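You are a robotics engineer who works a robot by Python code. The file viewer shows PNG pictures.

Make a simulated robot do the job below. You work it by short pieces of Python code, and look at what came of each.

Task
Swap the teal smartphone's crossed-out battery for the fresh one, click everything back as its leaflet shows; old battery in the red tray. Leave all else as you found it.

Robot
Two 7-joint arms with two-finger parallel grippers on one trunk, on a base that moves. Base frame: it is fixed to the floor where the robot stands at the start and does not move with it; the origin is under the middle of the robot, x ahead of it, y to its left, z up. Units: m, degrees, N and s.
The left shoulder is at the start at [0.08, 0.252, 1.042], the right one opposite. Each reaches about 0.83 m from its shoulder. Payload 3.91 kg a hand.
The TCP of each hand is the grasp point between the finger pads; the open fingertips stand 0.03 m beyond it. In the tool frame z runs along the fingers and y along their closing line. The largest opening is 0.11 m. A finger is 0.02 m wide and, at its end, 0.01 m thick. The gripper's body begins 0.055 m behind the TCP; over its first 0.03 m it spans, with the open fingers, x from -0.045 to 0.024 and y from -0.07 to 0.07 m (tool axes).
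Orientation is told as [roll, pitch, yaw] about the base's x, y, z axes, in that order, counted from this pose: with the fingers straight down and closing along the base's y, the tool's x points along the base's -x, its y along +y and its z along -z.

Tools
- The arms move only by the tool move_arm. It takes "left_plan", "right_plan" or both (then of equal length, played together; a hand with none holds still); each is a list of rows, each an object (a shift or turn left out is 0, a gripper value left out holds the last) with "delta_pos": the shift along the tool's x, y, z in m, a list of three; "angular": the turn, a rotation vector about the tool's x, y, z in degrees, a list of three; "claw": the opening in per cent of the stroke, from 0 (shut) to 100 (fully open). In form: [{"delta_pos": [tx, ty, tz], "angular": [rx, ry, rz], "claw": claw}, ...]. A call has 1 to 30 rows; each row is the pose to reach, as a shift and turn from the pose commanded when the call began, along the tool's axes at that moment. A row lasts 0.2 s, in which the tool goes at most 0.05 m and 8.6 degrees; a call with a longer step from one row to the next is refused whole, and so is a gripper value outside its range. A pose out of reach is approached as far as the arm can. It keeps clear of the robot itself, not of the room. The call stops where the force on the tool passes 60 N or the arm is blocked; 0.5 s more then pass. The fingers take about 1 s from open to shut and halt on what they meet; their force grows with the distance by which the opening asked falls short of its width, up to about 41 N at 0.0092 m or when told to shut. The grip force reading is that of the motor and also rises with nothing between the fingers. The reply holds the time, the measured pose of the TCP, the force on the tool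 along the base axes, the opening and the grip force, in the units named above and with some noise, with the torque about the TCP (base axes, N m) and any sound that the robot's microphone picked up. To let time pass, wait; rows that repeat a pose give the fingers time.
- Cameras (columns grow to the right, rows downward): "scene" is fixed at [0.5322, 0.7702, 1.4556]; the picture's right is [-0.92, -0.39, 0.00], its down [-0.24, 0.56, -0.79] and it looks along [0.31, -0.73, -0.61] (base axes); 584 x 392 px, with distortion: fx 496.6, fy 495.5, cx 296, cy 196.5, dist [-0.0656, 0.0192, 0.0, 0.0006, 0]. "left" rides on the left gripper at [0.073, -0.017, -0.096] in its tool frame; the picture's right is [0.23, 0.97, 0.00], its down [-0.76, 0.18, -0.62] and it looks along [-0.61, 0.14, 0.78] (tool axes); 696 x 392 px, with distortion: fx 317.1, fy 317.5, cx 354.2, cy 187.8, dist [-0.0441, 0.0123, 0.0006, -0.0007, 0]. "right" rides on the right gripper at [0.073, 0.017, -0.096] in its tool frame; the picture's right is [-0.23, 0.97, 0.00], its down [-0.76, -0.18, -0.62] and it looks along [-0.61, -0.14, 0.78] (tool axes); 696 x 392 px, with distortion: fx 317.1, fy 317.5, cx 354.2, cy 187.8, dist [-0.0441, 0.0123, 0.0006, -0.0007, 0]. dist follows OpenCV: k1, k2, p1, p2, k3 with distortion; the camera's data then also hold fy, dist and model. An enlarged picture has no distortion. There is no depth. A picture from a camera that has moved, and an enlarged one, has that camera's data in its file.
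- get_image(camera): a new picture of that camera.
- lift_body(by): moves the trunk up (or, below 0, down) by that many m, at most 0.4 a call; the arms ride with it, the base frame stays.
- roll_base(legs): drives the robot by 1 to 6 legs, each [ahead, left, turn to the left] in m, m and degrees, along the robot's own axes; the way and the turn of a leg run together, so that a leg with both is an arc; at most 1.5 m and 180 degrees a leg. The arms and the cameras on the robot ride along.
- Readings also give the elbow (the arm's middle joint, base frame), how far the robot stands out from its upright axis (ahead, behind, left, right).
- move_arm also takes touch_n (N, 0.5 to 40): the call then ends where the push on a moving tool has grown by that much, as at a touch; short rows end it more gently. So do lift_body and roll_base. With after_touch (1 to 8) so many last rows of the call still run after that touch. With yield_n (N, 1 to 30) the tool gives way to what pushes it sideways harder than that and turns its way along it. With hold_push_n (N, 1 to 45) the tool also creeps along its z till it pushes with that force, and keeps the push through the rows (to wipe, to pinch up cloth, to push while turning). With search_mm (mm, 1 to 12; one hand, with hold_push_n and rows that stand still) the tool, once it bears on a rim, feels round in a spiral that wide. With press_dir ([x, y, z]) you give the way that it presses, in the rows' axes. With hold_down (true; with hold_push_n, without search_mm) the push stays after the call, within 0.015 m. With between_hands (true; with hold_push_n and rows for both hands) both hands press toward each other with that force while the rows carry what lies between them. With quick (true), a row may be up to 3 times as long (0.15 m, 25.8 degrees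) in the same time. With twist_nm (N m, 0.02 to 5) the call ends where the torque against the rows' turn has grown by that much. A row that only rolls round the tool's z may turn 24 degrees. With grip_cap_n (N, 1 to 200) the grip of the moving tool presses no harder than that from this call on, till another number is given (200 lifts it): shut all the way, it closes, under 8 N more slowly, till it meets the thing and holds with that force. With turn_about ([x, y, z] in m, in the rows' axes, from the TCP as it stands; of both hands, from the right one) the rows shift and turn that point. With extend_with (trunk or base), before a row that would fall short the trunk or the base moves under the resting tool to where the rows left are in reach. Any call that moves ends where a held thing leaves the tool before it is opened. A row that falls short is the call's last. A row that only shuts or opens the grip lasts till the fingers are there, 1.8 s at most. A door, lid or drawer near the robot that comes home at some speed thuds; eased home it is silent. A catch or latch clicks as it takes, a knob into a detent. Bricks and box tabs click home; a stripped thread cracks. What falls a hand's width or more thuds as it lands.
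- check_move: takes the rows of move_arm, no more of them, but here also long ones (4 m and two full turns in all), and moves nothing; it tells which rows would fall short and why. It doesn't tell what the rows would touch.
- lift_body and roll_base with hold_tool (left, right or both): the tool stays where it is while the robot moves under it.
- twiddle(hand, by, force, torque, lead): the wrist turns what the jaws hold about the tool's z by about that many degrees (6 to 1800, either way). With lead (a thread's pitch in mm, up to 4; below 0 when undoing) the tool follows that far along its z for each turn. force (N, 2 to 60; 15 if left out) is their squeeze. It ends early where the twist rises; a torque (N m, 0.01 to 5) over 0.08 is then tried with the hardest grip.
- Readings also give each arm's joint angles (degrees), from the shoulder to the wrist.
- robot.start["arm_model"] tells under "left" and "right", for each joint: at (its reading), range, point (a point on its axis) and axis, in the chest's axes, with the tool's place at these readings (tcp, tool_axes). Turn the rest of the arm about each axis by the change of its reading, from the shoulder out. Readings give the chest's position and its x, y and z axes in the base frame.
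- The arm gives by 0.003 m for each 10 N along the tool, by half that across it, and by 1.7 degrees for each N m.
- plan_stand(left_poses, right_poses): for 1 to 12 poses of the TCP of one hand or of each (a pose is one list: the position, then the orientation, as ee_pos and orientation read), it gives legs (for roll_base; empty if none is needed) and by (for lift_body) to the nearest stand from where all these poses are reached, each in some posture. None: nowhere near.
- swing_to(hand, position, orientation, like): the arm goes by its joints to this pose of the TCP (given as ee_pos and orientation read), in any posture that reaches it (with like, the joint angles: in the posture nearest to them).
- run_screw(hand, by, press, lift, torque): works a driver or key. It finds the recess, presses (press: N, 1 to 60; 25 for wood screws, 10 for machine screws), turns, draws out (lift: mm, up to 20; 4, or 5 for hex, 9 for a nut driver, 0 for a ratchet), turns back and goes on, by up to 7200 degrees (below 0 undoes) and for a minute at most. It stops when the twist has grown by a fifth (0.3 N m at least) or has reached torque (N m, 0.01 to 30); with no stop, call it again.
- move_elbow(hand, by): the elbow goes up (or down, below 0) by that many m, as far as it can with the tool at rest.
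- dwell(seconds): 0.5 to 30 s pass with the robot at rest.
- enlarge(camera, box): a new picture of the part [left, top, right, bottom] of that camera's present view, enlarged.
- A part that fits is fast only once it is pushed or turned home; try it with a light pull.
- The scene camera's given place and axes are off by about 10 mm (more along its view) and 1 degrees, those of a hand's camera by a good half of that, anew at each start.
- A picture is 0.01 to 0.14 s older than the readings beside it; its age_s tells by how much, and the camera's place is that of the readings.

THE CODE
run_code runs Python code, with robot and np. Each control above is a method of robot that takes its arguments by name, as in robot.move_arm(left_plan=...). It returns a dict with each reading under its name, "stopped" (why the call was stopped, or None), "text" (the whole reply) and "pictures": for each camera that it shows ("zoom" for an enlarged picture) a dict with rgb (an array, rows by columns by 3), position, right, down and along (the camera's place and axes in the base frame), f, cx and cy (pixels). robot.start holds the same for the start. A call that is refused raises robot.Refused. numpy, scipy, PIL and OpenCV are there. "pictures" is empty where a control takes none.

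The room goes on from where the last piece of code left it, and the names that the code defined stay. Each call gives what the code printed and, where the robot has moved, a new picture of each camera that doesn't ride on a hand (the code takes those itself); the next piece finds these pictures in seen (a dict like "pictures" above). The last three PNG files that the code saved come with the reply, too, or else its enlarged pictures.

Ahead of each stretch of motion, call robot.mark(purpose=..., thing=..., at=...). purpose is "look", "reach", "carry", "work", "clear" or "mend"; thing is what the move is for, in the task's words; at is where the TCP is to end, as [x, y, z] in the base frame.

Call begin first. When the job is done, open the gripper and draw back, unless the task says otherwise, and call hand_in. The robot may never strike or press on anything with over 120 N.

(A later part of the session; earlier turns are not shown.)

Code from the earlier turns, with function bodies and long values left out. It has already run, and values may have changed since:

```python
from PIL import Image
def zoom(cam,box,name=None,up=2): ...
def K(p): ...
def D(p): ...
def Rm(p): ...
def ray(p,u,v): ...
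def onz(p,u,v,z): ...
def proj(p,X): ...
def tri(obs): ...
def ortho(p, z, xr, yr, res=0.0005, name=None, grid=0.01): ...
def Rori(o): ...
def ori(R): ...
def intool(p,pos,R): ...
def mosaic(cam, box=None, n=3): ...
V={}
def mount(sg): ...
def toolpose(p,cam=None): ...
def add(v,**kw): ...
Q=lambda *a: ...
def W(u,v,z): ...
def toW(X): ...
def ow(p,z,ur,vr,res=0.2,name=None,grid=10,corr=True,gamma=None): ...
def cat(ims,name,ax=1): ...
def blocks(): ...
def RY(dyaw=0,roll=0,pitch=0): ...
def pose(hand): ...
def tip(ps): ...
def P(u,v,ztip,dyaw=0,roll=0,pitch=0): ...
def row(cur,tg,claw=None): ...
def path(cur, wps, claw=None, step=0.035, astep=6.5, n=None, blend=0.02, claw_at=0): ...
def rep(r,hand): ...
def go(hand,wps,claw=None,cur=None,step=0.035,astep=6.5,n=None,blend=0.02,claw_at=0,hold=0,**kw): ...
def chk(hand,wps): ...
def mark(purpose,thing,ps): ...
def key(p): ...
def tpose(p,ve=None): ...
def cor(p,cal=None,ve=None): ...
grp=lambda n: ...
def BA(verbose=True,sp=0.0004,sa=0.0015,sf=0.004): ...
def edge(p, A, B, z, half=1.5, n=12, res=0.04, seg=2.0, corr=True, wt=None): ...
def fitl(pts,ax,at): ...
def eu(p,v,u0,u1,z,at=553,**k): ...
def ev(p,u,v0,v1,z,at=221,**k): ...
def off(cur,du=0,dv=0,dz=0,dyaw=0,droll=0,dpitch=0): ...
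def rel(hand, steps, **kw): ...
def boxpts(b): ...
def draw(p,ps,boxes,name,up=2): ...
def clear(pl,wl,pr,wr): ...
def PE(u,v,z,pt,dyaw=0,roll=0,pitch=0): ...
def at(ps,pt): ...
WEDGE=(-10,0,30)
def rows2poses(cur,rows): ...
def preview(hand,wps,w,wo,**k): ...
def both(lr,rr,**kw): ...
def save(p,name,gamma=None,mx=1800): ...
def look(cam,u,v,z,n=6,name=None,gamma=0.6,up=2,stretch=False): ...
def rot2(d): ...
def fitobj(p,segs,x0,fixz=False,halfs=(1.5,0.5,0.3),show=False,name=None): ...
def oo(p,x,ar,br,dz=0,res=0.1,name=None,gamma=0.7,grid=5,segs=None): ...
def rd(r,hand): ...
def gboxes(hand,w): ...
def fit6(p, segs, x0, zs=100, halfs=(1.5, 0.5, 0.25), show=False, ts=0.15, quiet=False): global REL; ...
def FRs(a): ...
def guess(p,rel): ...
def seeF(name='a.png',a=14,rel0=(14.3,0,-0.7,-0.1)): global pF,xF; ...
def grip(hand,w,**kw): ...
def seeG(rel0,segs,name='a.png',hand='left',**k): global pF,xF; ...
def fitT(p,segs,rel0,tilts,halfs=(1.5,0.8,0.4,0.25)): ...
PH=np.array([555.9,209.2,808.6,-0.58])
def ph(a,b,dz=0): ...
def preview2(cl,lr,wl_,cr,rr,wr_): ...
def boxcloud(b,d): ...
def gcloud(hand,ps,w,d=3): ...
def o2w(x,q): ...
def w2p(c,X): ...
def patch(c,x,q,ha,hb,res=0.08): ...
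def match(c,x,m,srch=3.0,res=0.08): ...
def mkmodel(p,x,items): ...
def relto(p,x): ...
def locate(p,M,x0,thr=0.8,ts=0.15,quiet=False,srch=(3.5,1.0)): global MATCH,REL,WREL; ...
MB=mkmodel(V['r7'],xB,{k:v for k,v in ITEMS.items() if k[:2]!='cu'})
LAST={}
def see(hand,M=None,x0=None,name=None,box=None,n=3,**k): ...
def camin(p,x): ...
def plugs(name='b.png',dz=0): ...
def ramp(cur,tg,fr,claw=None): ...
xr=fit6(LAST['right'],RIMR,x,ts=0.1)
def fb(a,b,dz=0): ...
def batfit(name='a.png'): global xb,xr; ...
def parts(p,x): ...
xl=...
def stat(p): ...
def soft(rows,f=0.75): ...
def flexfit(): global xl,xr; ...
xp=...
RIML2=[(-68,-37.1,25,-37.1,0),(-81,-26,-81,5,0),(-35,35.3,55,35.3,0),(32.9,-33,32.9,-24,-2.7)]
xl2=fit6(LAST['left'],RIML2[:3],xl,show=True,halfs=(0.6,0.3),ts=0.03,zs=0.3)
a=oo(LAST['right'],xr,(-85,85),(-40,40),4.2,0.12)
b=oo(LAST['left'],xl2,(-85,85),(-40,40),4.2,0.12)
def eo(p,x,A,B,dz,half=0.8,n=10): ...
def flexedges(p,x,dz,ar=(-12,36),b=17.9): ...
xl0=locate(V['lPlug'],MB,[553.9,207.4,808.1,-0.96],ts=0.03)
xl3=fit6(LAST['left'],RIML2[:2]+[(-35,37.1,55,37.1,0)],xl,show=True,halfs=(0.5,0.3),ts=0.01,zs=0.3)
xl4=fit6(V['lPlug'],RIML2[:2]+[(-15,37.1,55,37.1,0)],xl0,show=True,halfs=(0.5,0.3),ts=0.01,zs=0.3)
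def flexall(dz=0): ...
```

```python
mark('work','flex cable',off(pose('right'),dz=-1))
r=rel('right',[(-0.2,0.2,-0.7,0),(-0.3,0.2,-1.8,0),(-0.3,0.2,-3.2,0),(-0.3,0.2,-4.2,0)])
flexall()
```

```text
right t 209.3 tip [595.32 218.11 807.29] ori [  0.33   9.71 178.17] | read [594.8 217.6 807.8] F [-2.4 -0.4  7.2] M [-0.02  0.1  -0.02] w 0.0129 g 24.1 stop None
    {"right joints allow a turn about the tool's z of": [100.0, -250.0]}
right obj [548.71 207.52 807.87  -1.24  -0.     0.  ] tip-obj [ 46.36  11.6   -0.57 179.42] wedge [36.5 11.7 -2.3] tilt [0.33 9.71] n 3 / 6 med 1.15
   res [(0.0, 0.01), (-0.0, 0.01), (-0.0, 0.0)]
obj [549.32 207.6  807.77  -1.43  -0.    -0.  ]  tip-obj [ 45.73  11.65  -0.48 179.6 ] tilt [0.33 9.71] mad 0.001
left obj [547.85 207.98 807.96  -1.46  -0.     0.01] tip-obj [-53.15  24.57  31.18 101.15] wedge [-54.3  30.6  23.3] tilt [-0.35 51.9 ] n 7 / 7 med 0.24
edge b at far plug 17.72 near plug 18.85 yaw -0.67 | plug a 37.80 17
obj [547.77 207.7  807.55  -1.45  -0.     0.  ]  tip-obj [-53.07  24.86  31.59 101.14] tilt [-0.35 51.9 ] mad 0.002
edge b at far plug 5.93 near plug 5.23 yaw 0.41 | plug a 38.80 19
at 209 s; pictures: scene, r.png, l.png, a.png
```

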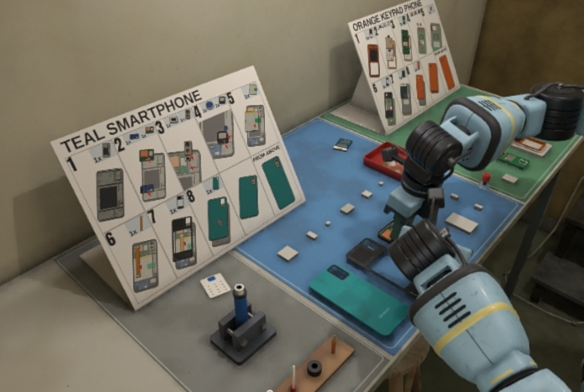

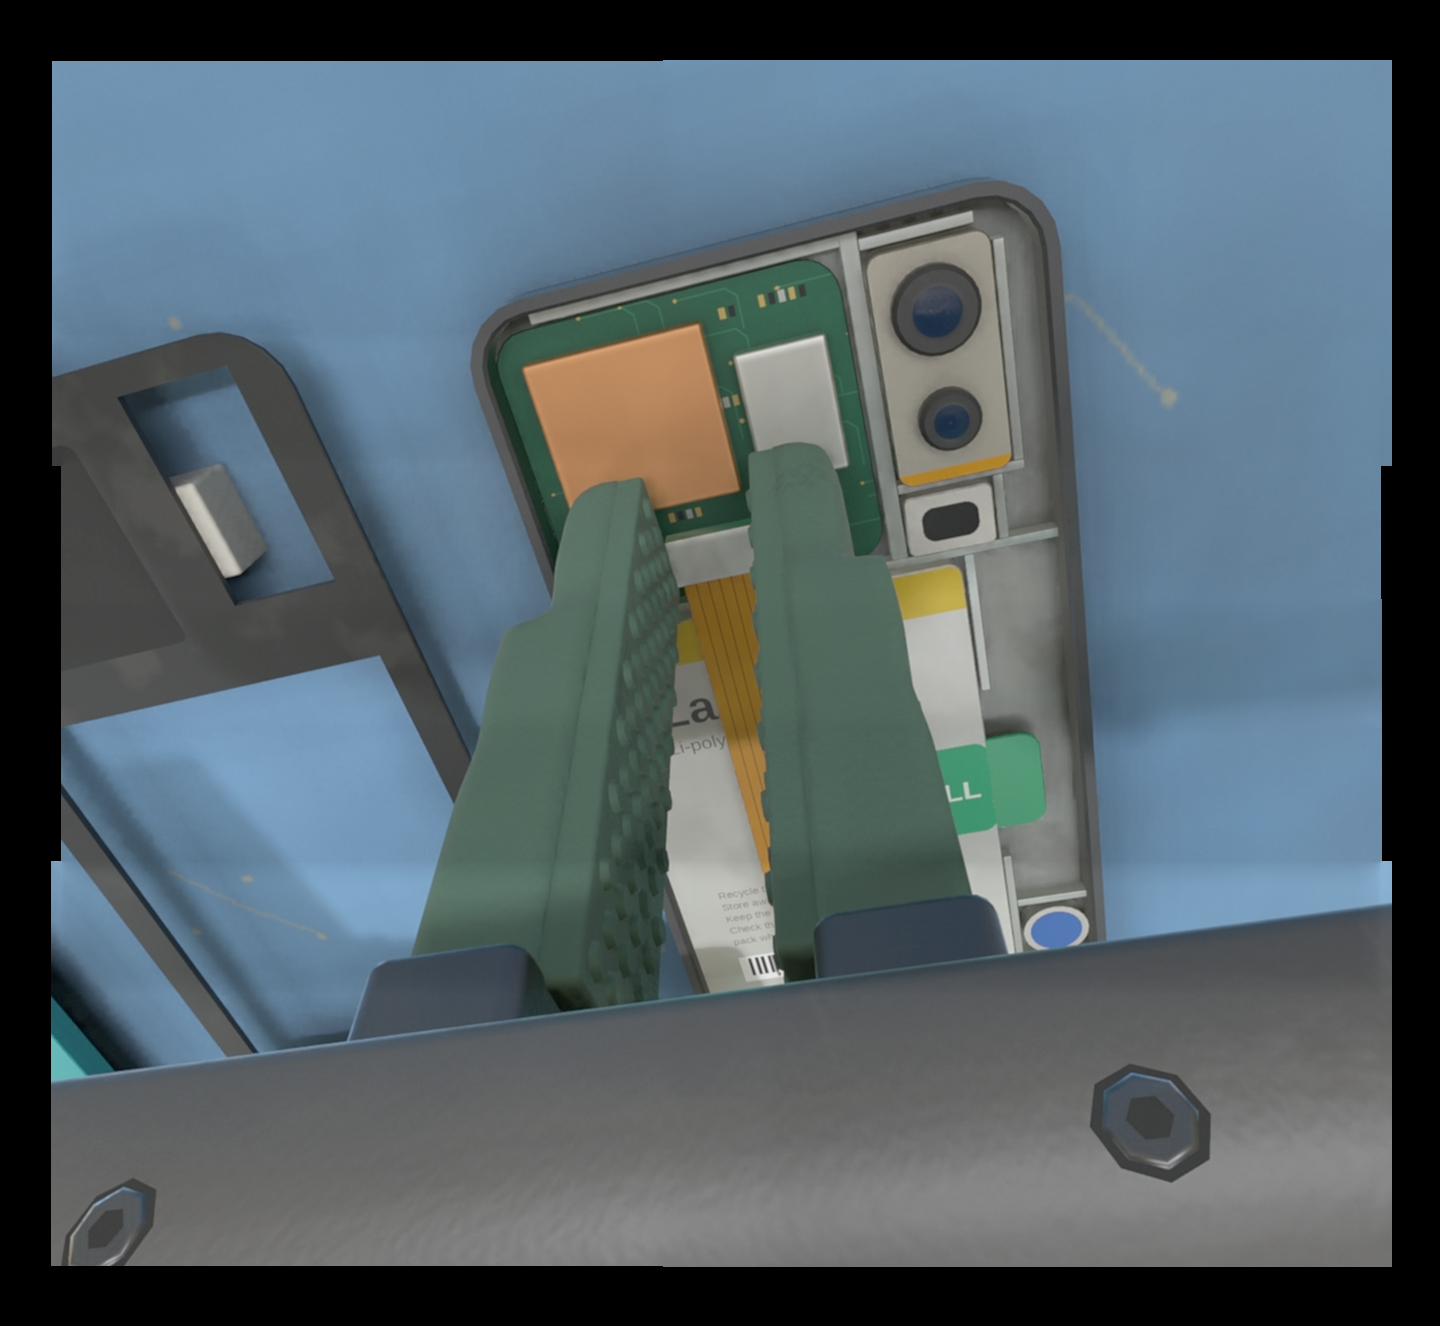

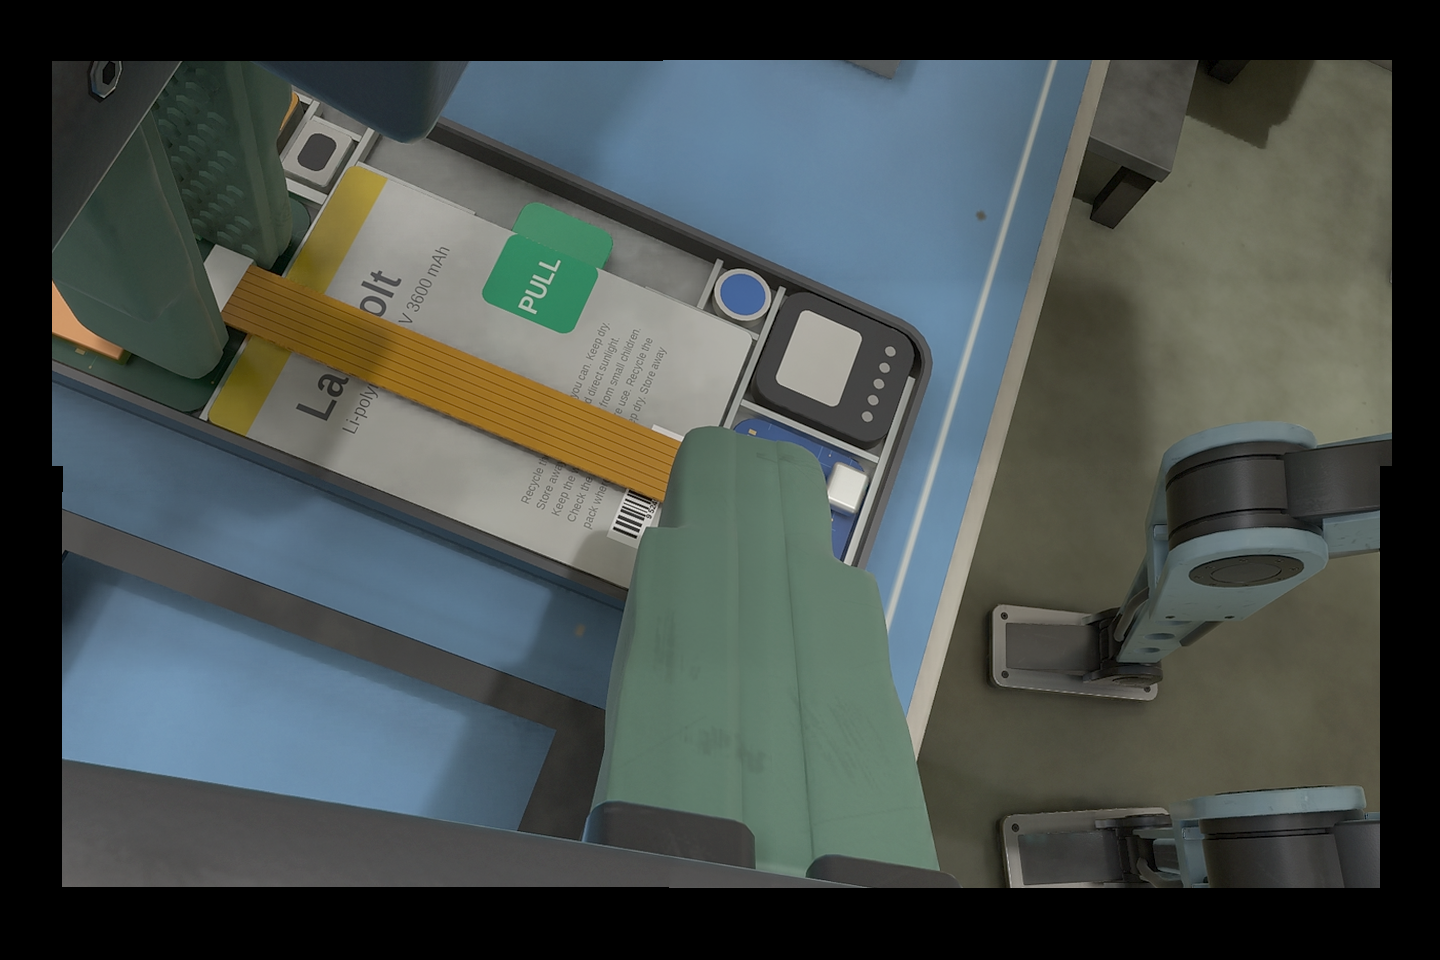

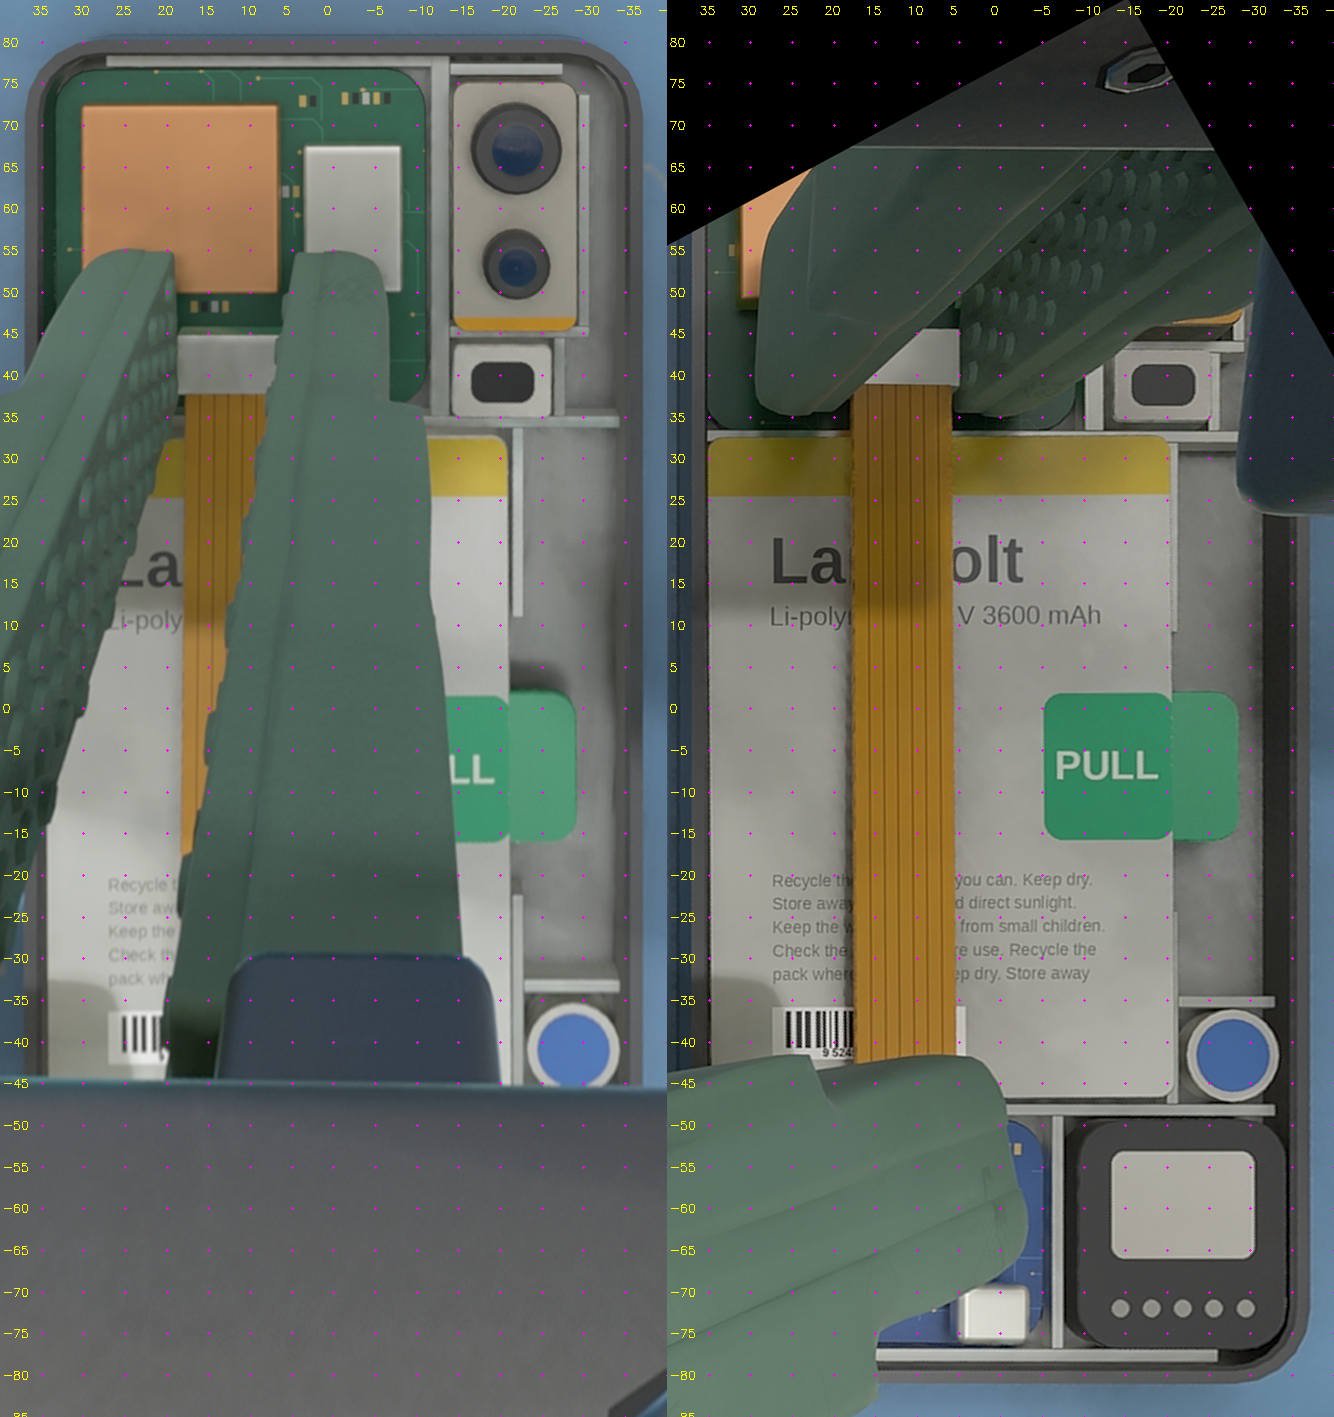

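```python
cl=pose('left'); w=at(cl,WEDGE); d=rot2(-1.5)@[-54.5+54.3,13.0-30.75]
gL=PE(w[0]+d[0],w[1]+d[1],w[2]-23.5+5.0,WEDGE,106,0,52)
print(clear(gL,0,pose('right'),13),clear(off(gL,dz=-6),0,pose('right'),13))
rows=soft(path(cl,[gL],step=0.012))
t=robot.check_move(left_plan=rows)['text']; print(t,len(rows))
if 'every row' in t and clear(gL,0,pose('right'),13)[0]>10:
    mark('reach','flex cable',gL)
    r=robot.move_arm(left_plan=rows); rep(r,'left'); print(r['right_contact_force'])
    xl=see('left',name='l.png',ts=0.03)
```

```text
(np.float64(9.0), array([517., 274., 983.]), array([520., 267., 987.])) (np.float64(10.3), array([515., 275., 983.]), array([520., 267., 987.]))
every row is in reach 5
at 209 s; pictures: scene
```

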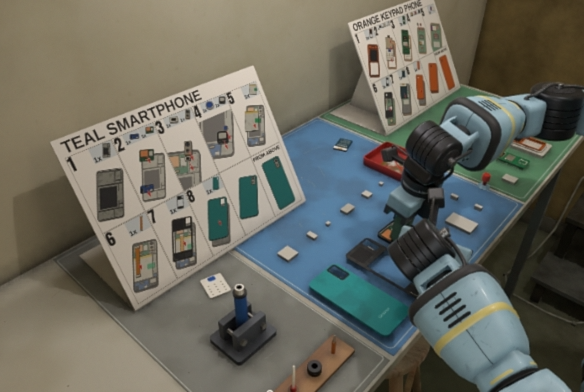

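```python
gL=PE(w[0]+d[0],w[1]+d[1],w[2]-23.5+5.0,WEDGE,113,0,57)
print(clear(gL,0,pose('right'),13),clear(off(gL,dz=-6),0,pose('right'),13)); c=gcloud('left',off(gL,dz=-6),0); print(c[c[:,1]>262][:,2].min())
rows=soft(path(cl,[gL],step=0.012))
t=robot.check_move(left_plan=rows)['text']; print(t,len(rows))
if 'every row' in t and clear(gL,0,pose('right'),13)[0]>14:
    mark('reach','flex cable',gL)
    r=robot.move_arm(left_plan=rows); rep(r,'left'); print(r['right_contact_force'])
    xl=see('left',name='l.png',ts=0.03)
```

```text
(np.float64(29.4), array([505., 290., 979.]), array([520., 267., 987.])) (np.float64(31.2), array([505., 292., 978.]), array([520., 267., 987.]))
829.4386500019377
every row is in reach 5
left t 210.5 tip [497.55 217.4  820.87] ori [ -0.02  56.84 112.9 ] | read [495.6 217.7 821.1] F [-0.5 -0.1 -1. ] M [-0.03  0.02 -0.02] w 0.0 g 30.4 stop None
    {"left joints allow a turn about the tool's z of": [120.0, -290.0]}
[-1.8, -0.1, 7.4]
left obj [549.95 207.49 808.3   -1.49   0.01   0.  ] tip-obj [-52.64   8.55  12.57 114.39] wedge [-54.9  13.5   4.2] tilt [-0.02 56.84] n 6 / 6 med 0.3
at 211 s; pictures: scene, l.png
```

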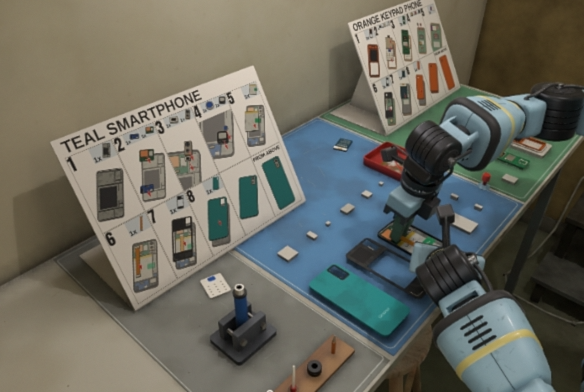

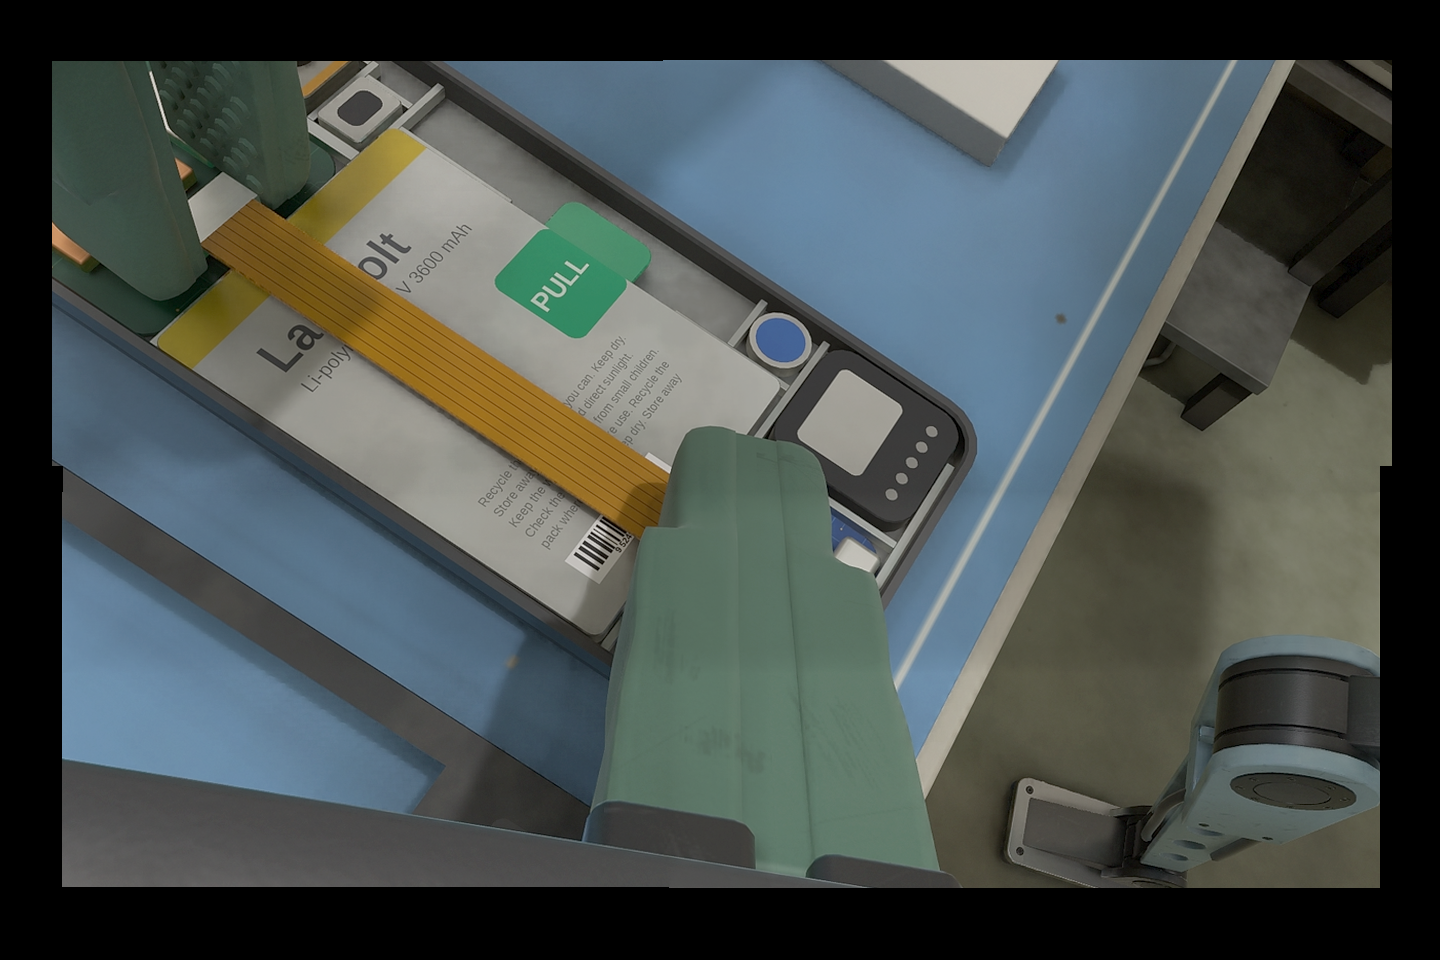

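```python
mark('work','flex cable',off(pose('left'),dz=-4.7))
r=rel('left',[(0,0,-z,0) for z in (1.5,3.3,5,7,8.7,9.7)]); print(r['right_contact_force'])
flexall()
```

```text
left t 211.9 tip [498.48 216.5  817.27] ori [ -0.41  57.42 112.49] | read [497.1 216.7 817.3] F [0.2 0.4 9.9] M [-0.18 -0.06 -0.01] w 0.0 g 30.1 stop None
    {"left joints allow a turn about the tool's z of": [120.0, -290.0], 'heard': 'snap'}
[-1.2, 0.5, 7.1]
right obj [548.08 208.55 808.48  -1.25  -0.     0.  ] tip-obj [ 46.23  11.59  -0.28 179.25] wedge [36.4 11.7 -2. ] tilt [0.18 9.76] n 4 / 6 med 0.82
   res [(-0.0, 0.01), (-0.0, 0.01), (-0.0, 0.0)]
obj [548.28 208.72 808.47  -1.57  -0.    -0.  ]  tip-obj [ 45.97  11.68  -0.27 179.57] tilt [0.18 9.76] mad 0.001
left obj [549.73 207.54 808.61  -1.49   0.01   0.  ] tip-obj [-51.47   7.63   8.67 113.99] wedge [-53.7  12.5   0.2] tilt [-0.41 57.42] n 6 / 6 med 0.24
edge b at far plug 17.81 near plug 18.40 yaw -0.35 | plug a 37.88 20
obj [549.75 207.23 808.32  -1.55  -0.     0.  ]  tip-obj [-51.5    7.89   8.95 114.04] tilt [-0.41 57.42] mad 0.007
edge b at far plug 5.84 near plug 6.46 yaw -0.37 | plug a 38.44 18
at 212 s; pictures: scene, r.png, l.png, a.png
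```

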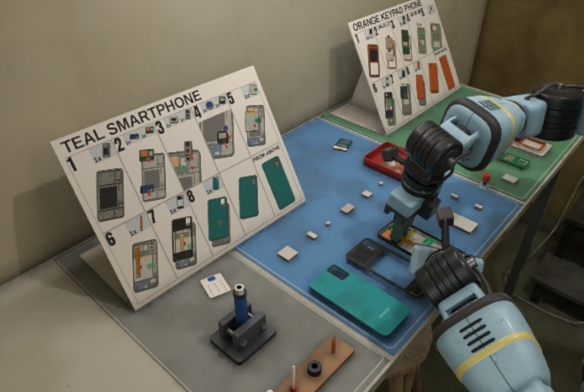

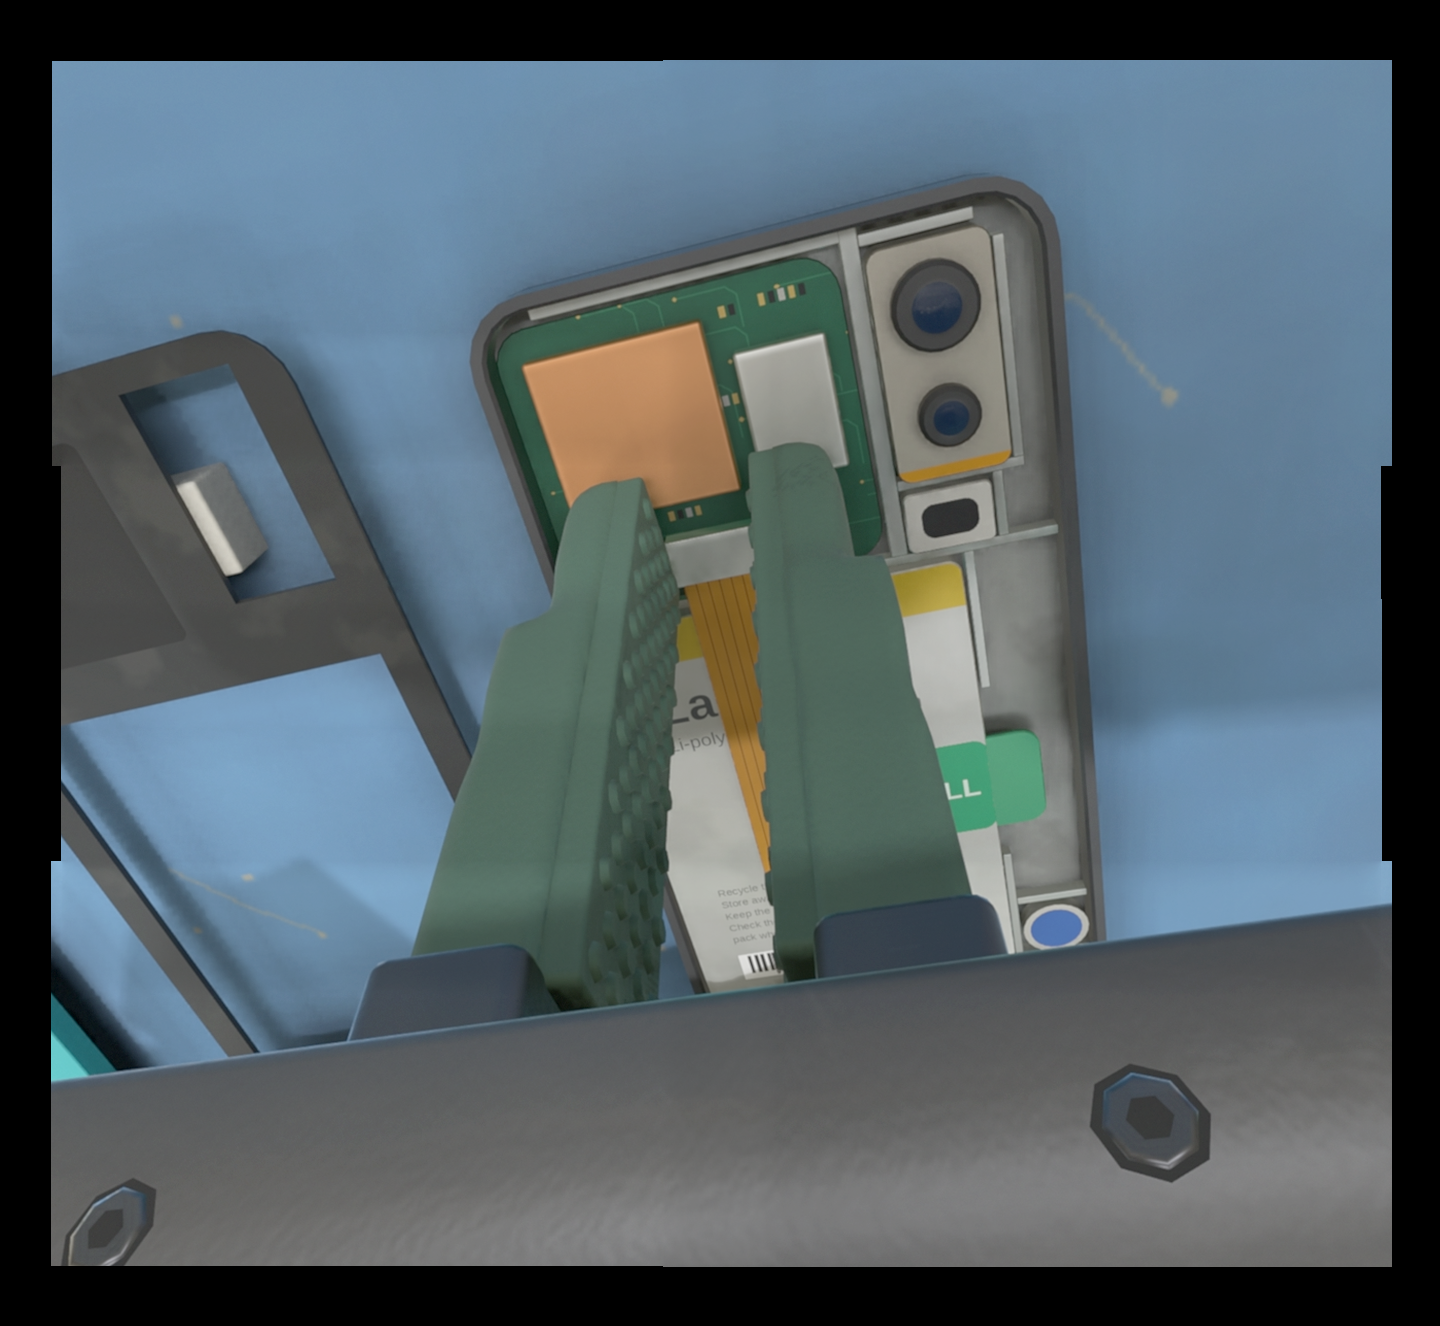

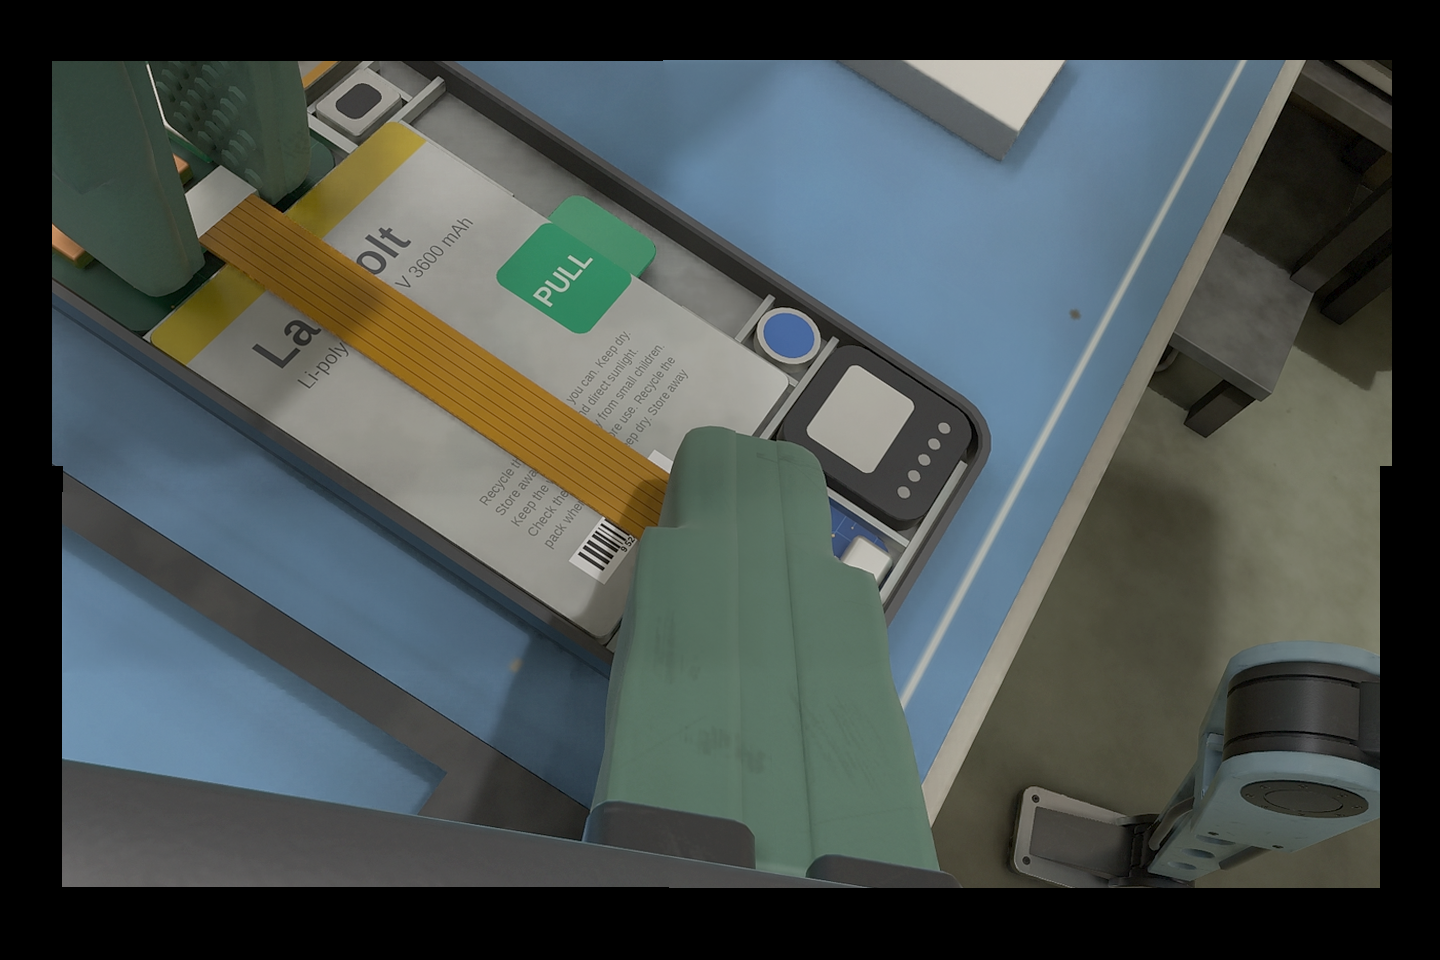

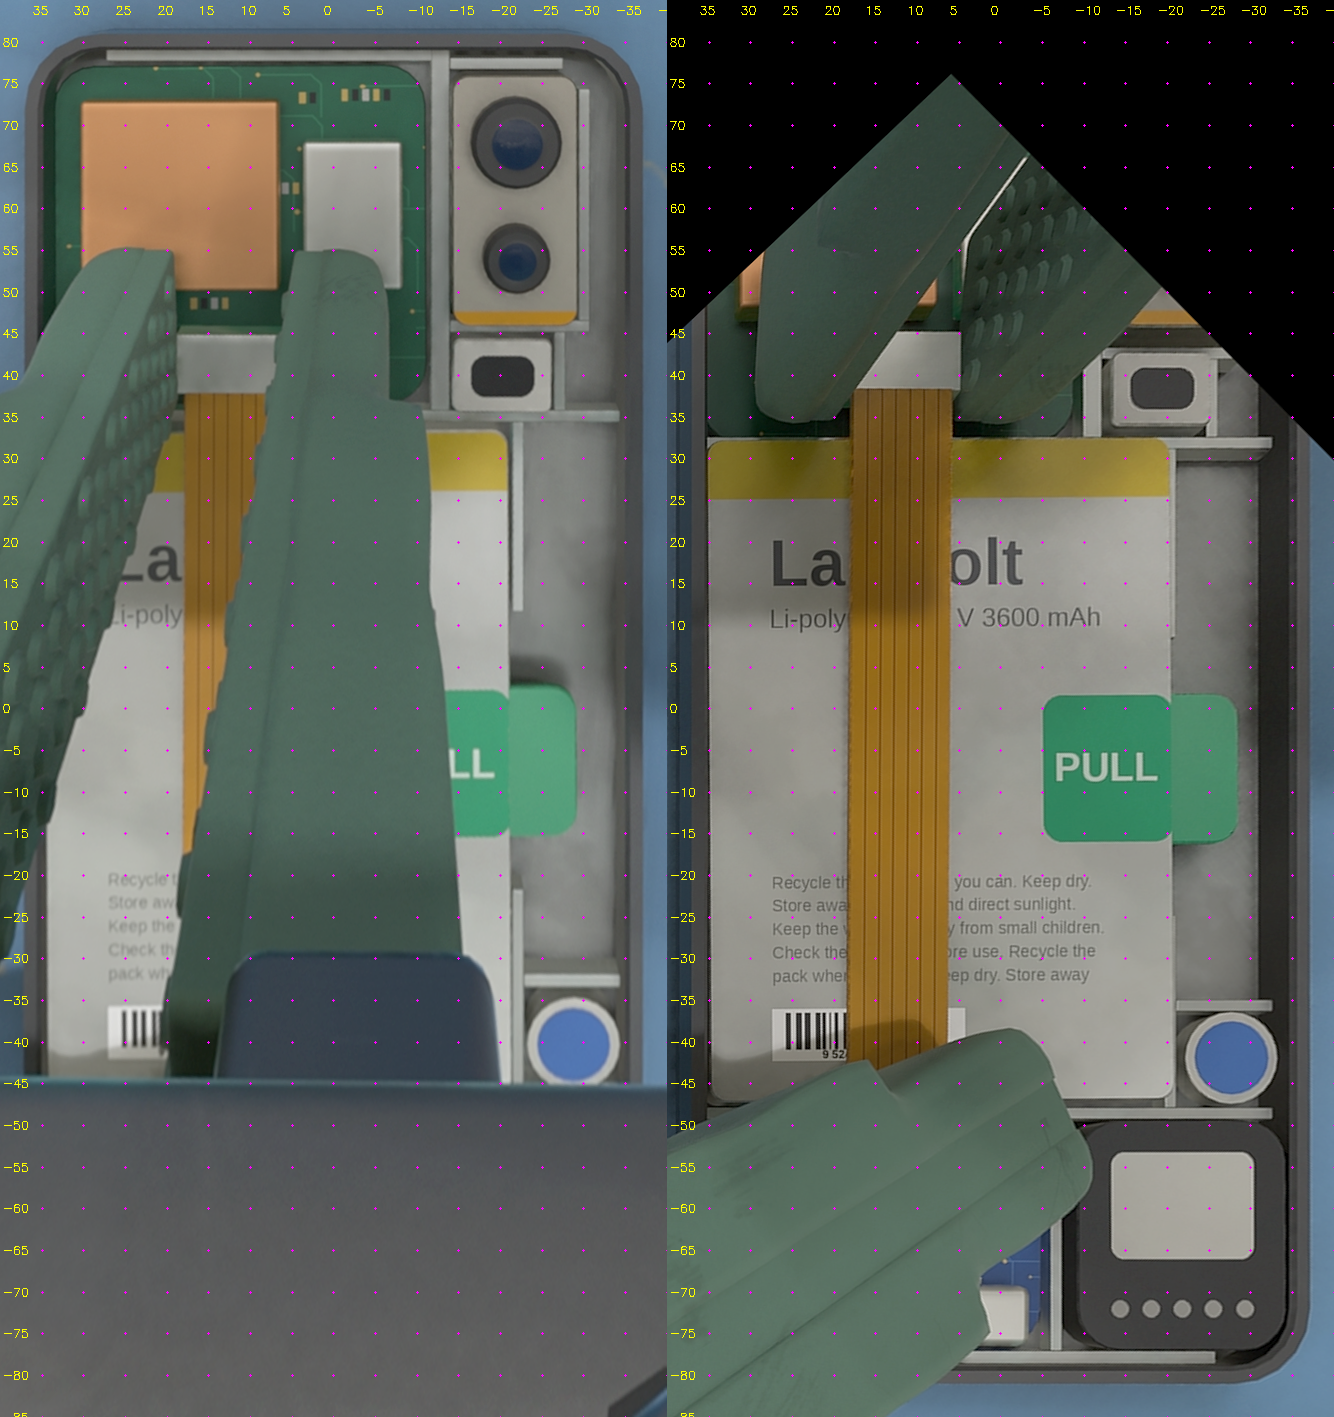

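```python
mark('work','flex cable',off(pose('right'),dz=0.3))
r=rel('right',[(-0.2,0,2,0),(-0.3,0,3.5,0),(-0.3,0,3.9,0)]); print(r['left_contact_force'])
flexall()
```

```text
right t 212.5 tip [594.53 219.03 808.24] ori [  0.21   9.82 177.96] | read [594.5 217.6 808. ] F [1.7 0.4 1.4] M [ 0.   -0.03 -0.01] w 0.0129 g 23.7 stop None
    {"right joints allow a turn about the tool's z of": [110.0, -250.0]}
[0.1, 0.1, 11.0]
right obj [548.05 208.51 808.34  -1.23  -0.     0.  ] tip-obj [ 46.24  11.52  -0.1  179.19] wedge [36.4 11.7 -1.8] tilt [0.21 9.82] n 4 / 5 med 0.8
   res [(-0.01, 0.01), (0.0, 0.01), (-0.0, 0.0)]
obj [548.26 208.69 808.46  -1.58  -0.    -0.  ]  tip-obj [ 45.97  11.61  -0.23 179.54] tilt [0.21 9.82] mad 0.003
left obj [549.92 207.4  808.69  -1.62   0.01   0.  ] tip-obj [-51.02   7.87   8.63 114.11] wedge [-53.2  12.8   0.2] tilt [-0.27 57.52] n 6 / 6 med 0.25
edge b at far plug 17.71 near plug 18.51 yaw -0.47 | plug a 37.86 20
obj [549.94 207.09 808.4   -1.67  -0.     0.  ]  tip-obj [-51.05   8.13   8.91 114.16] tilt [-0.27 57.52] mad 0.008
edge b at far plug 5.80 near plug 6.46 yaw -0.39 | plug a 38.46 19
at 213 s; pictures: scene, r.png, l.png, a.png
```

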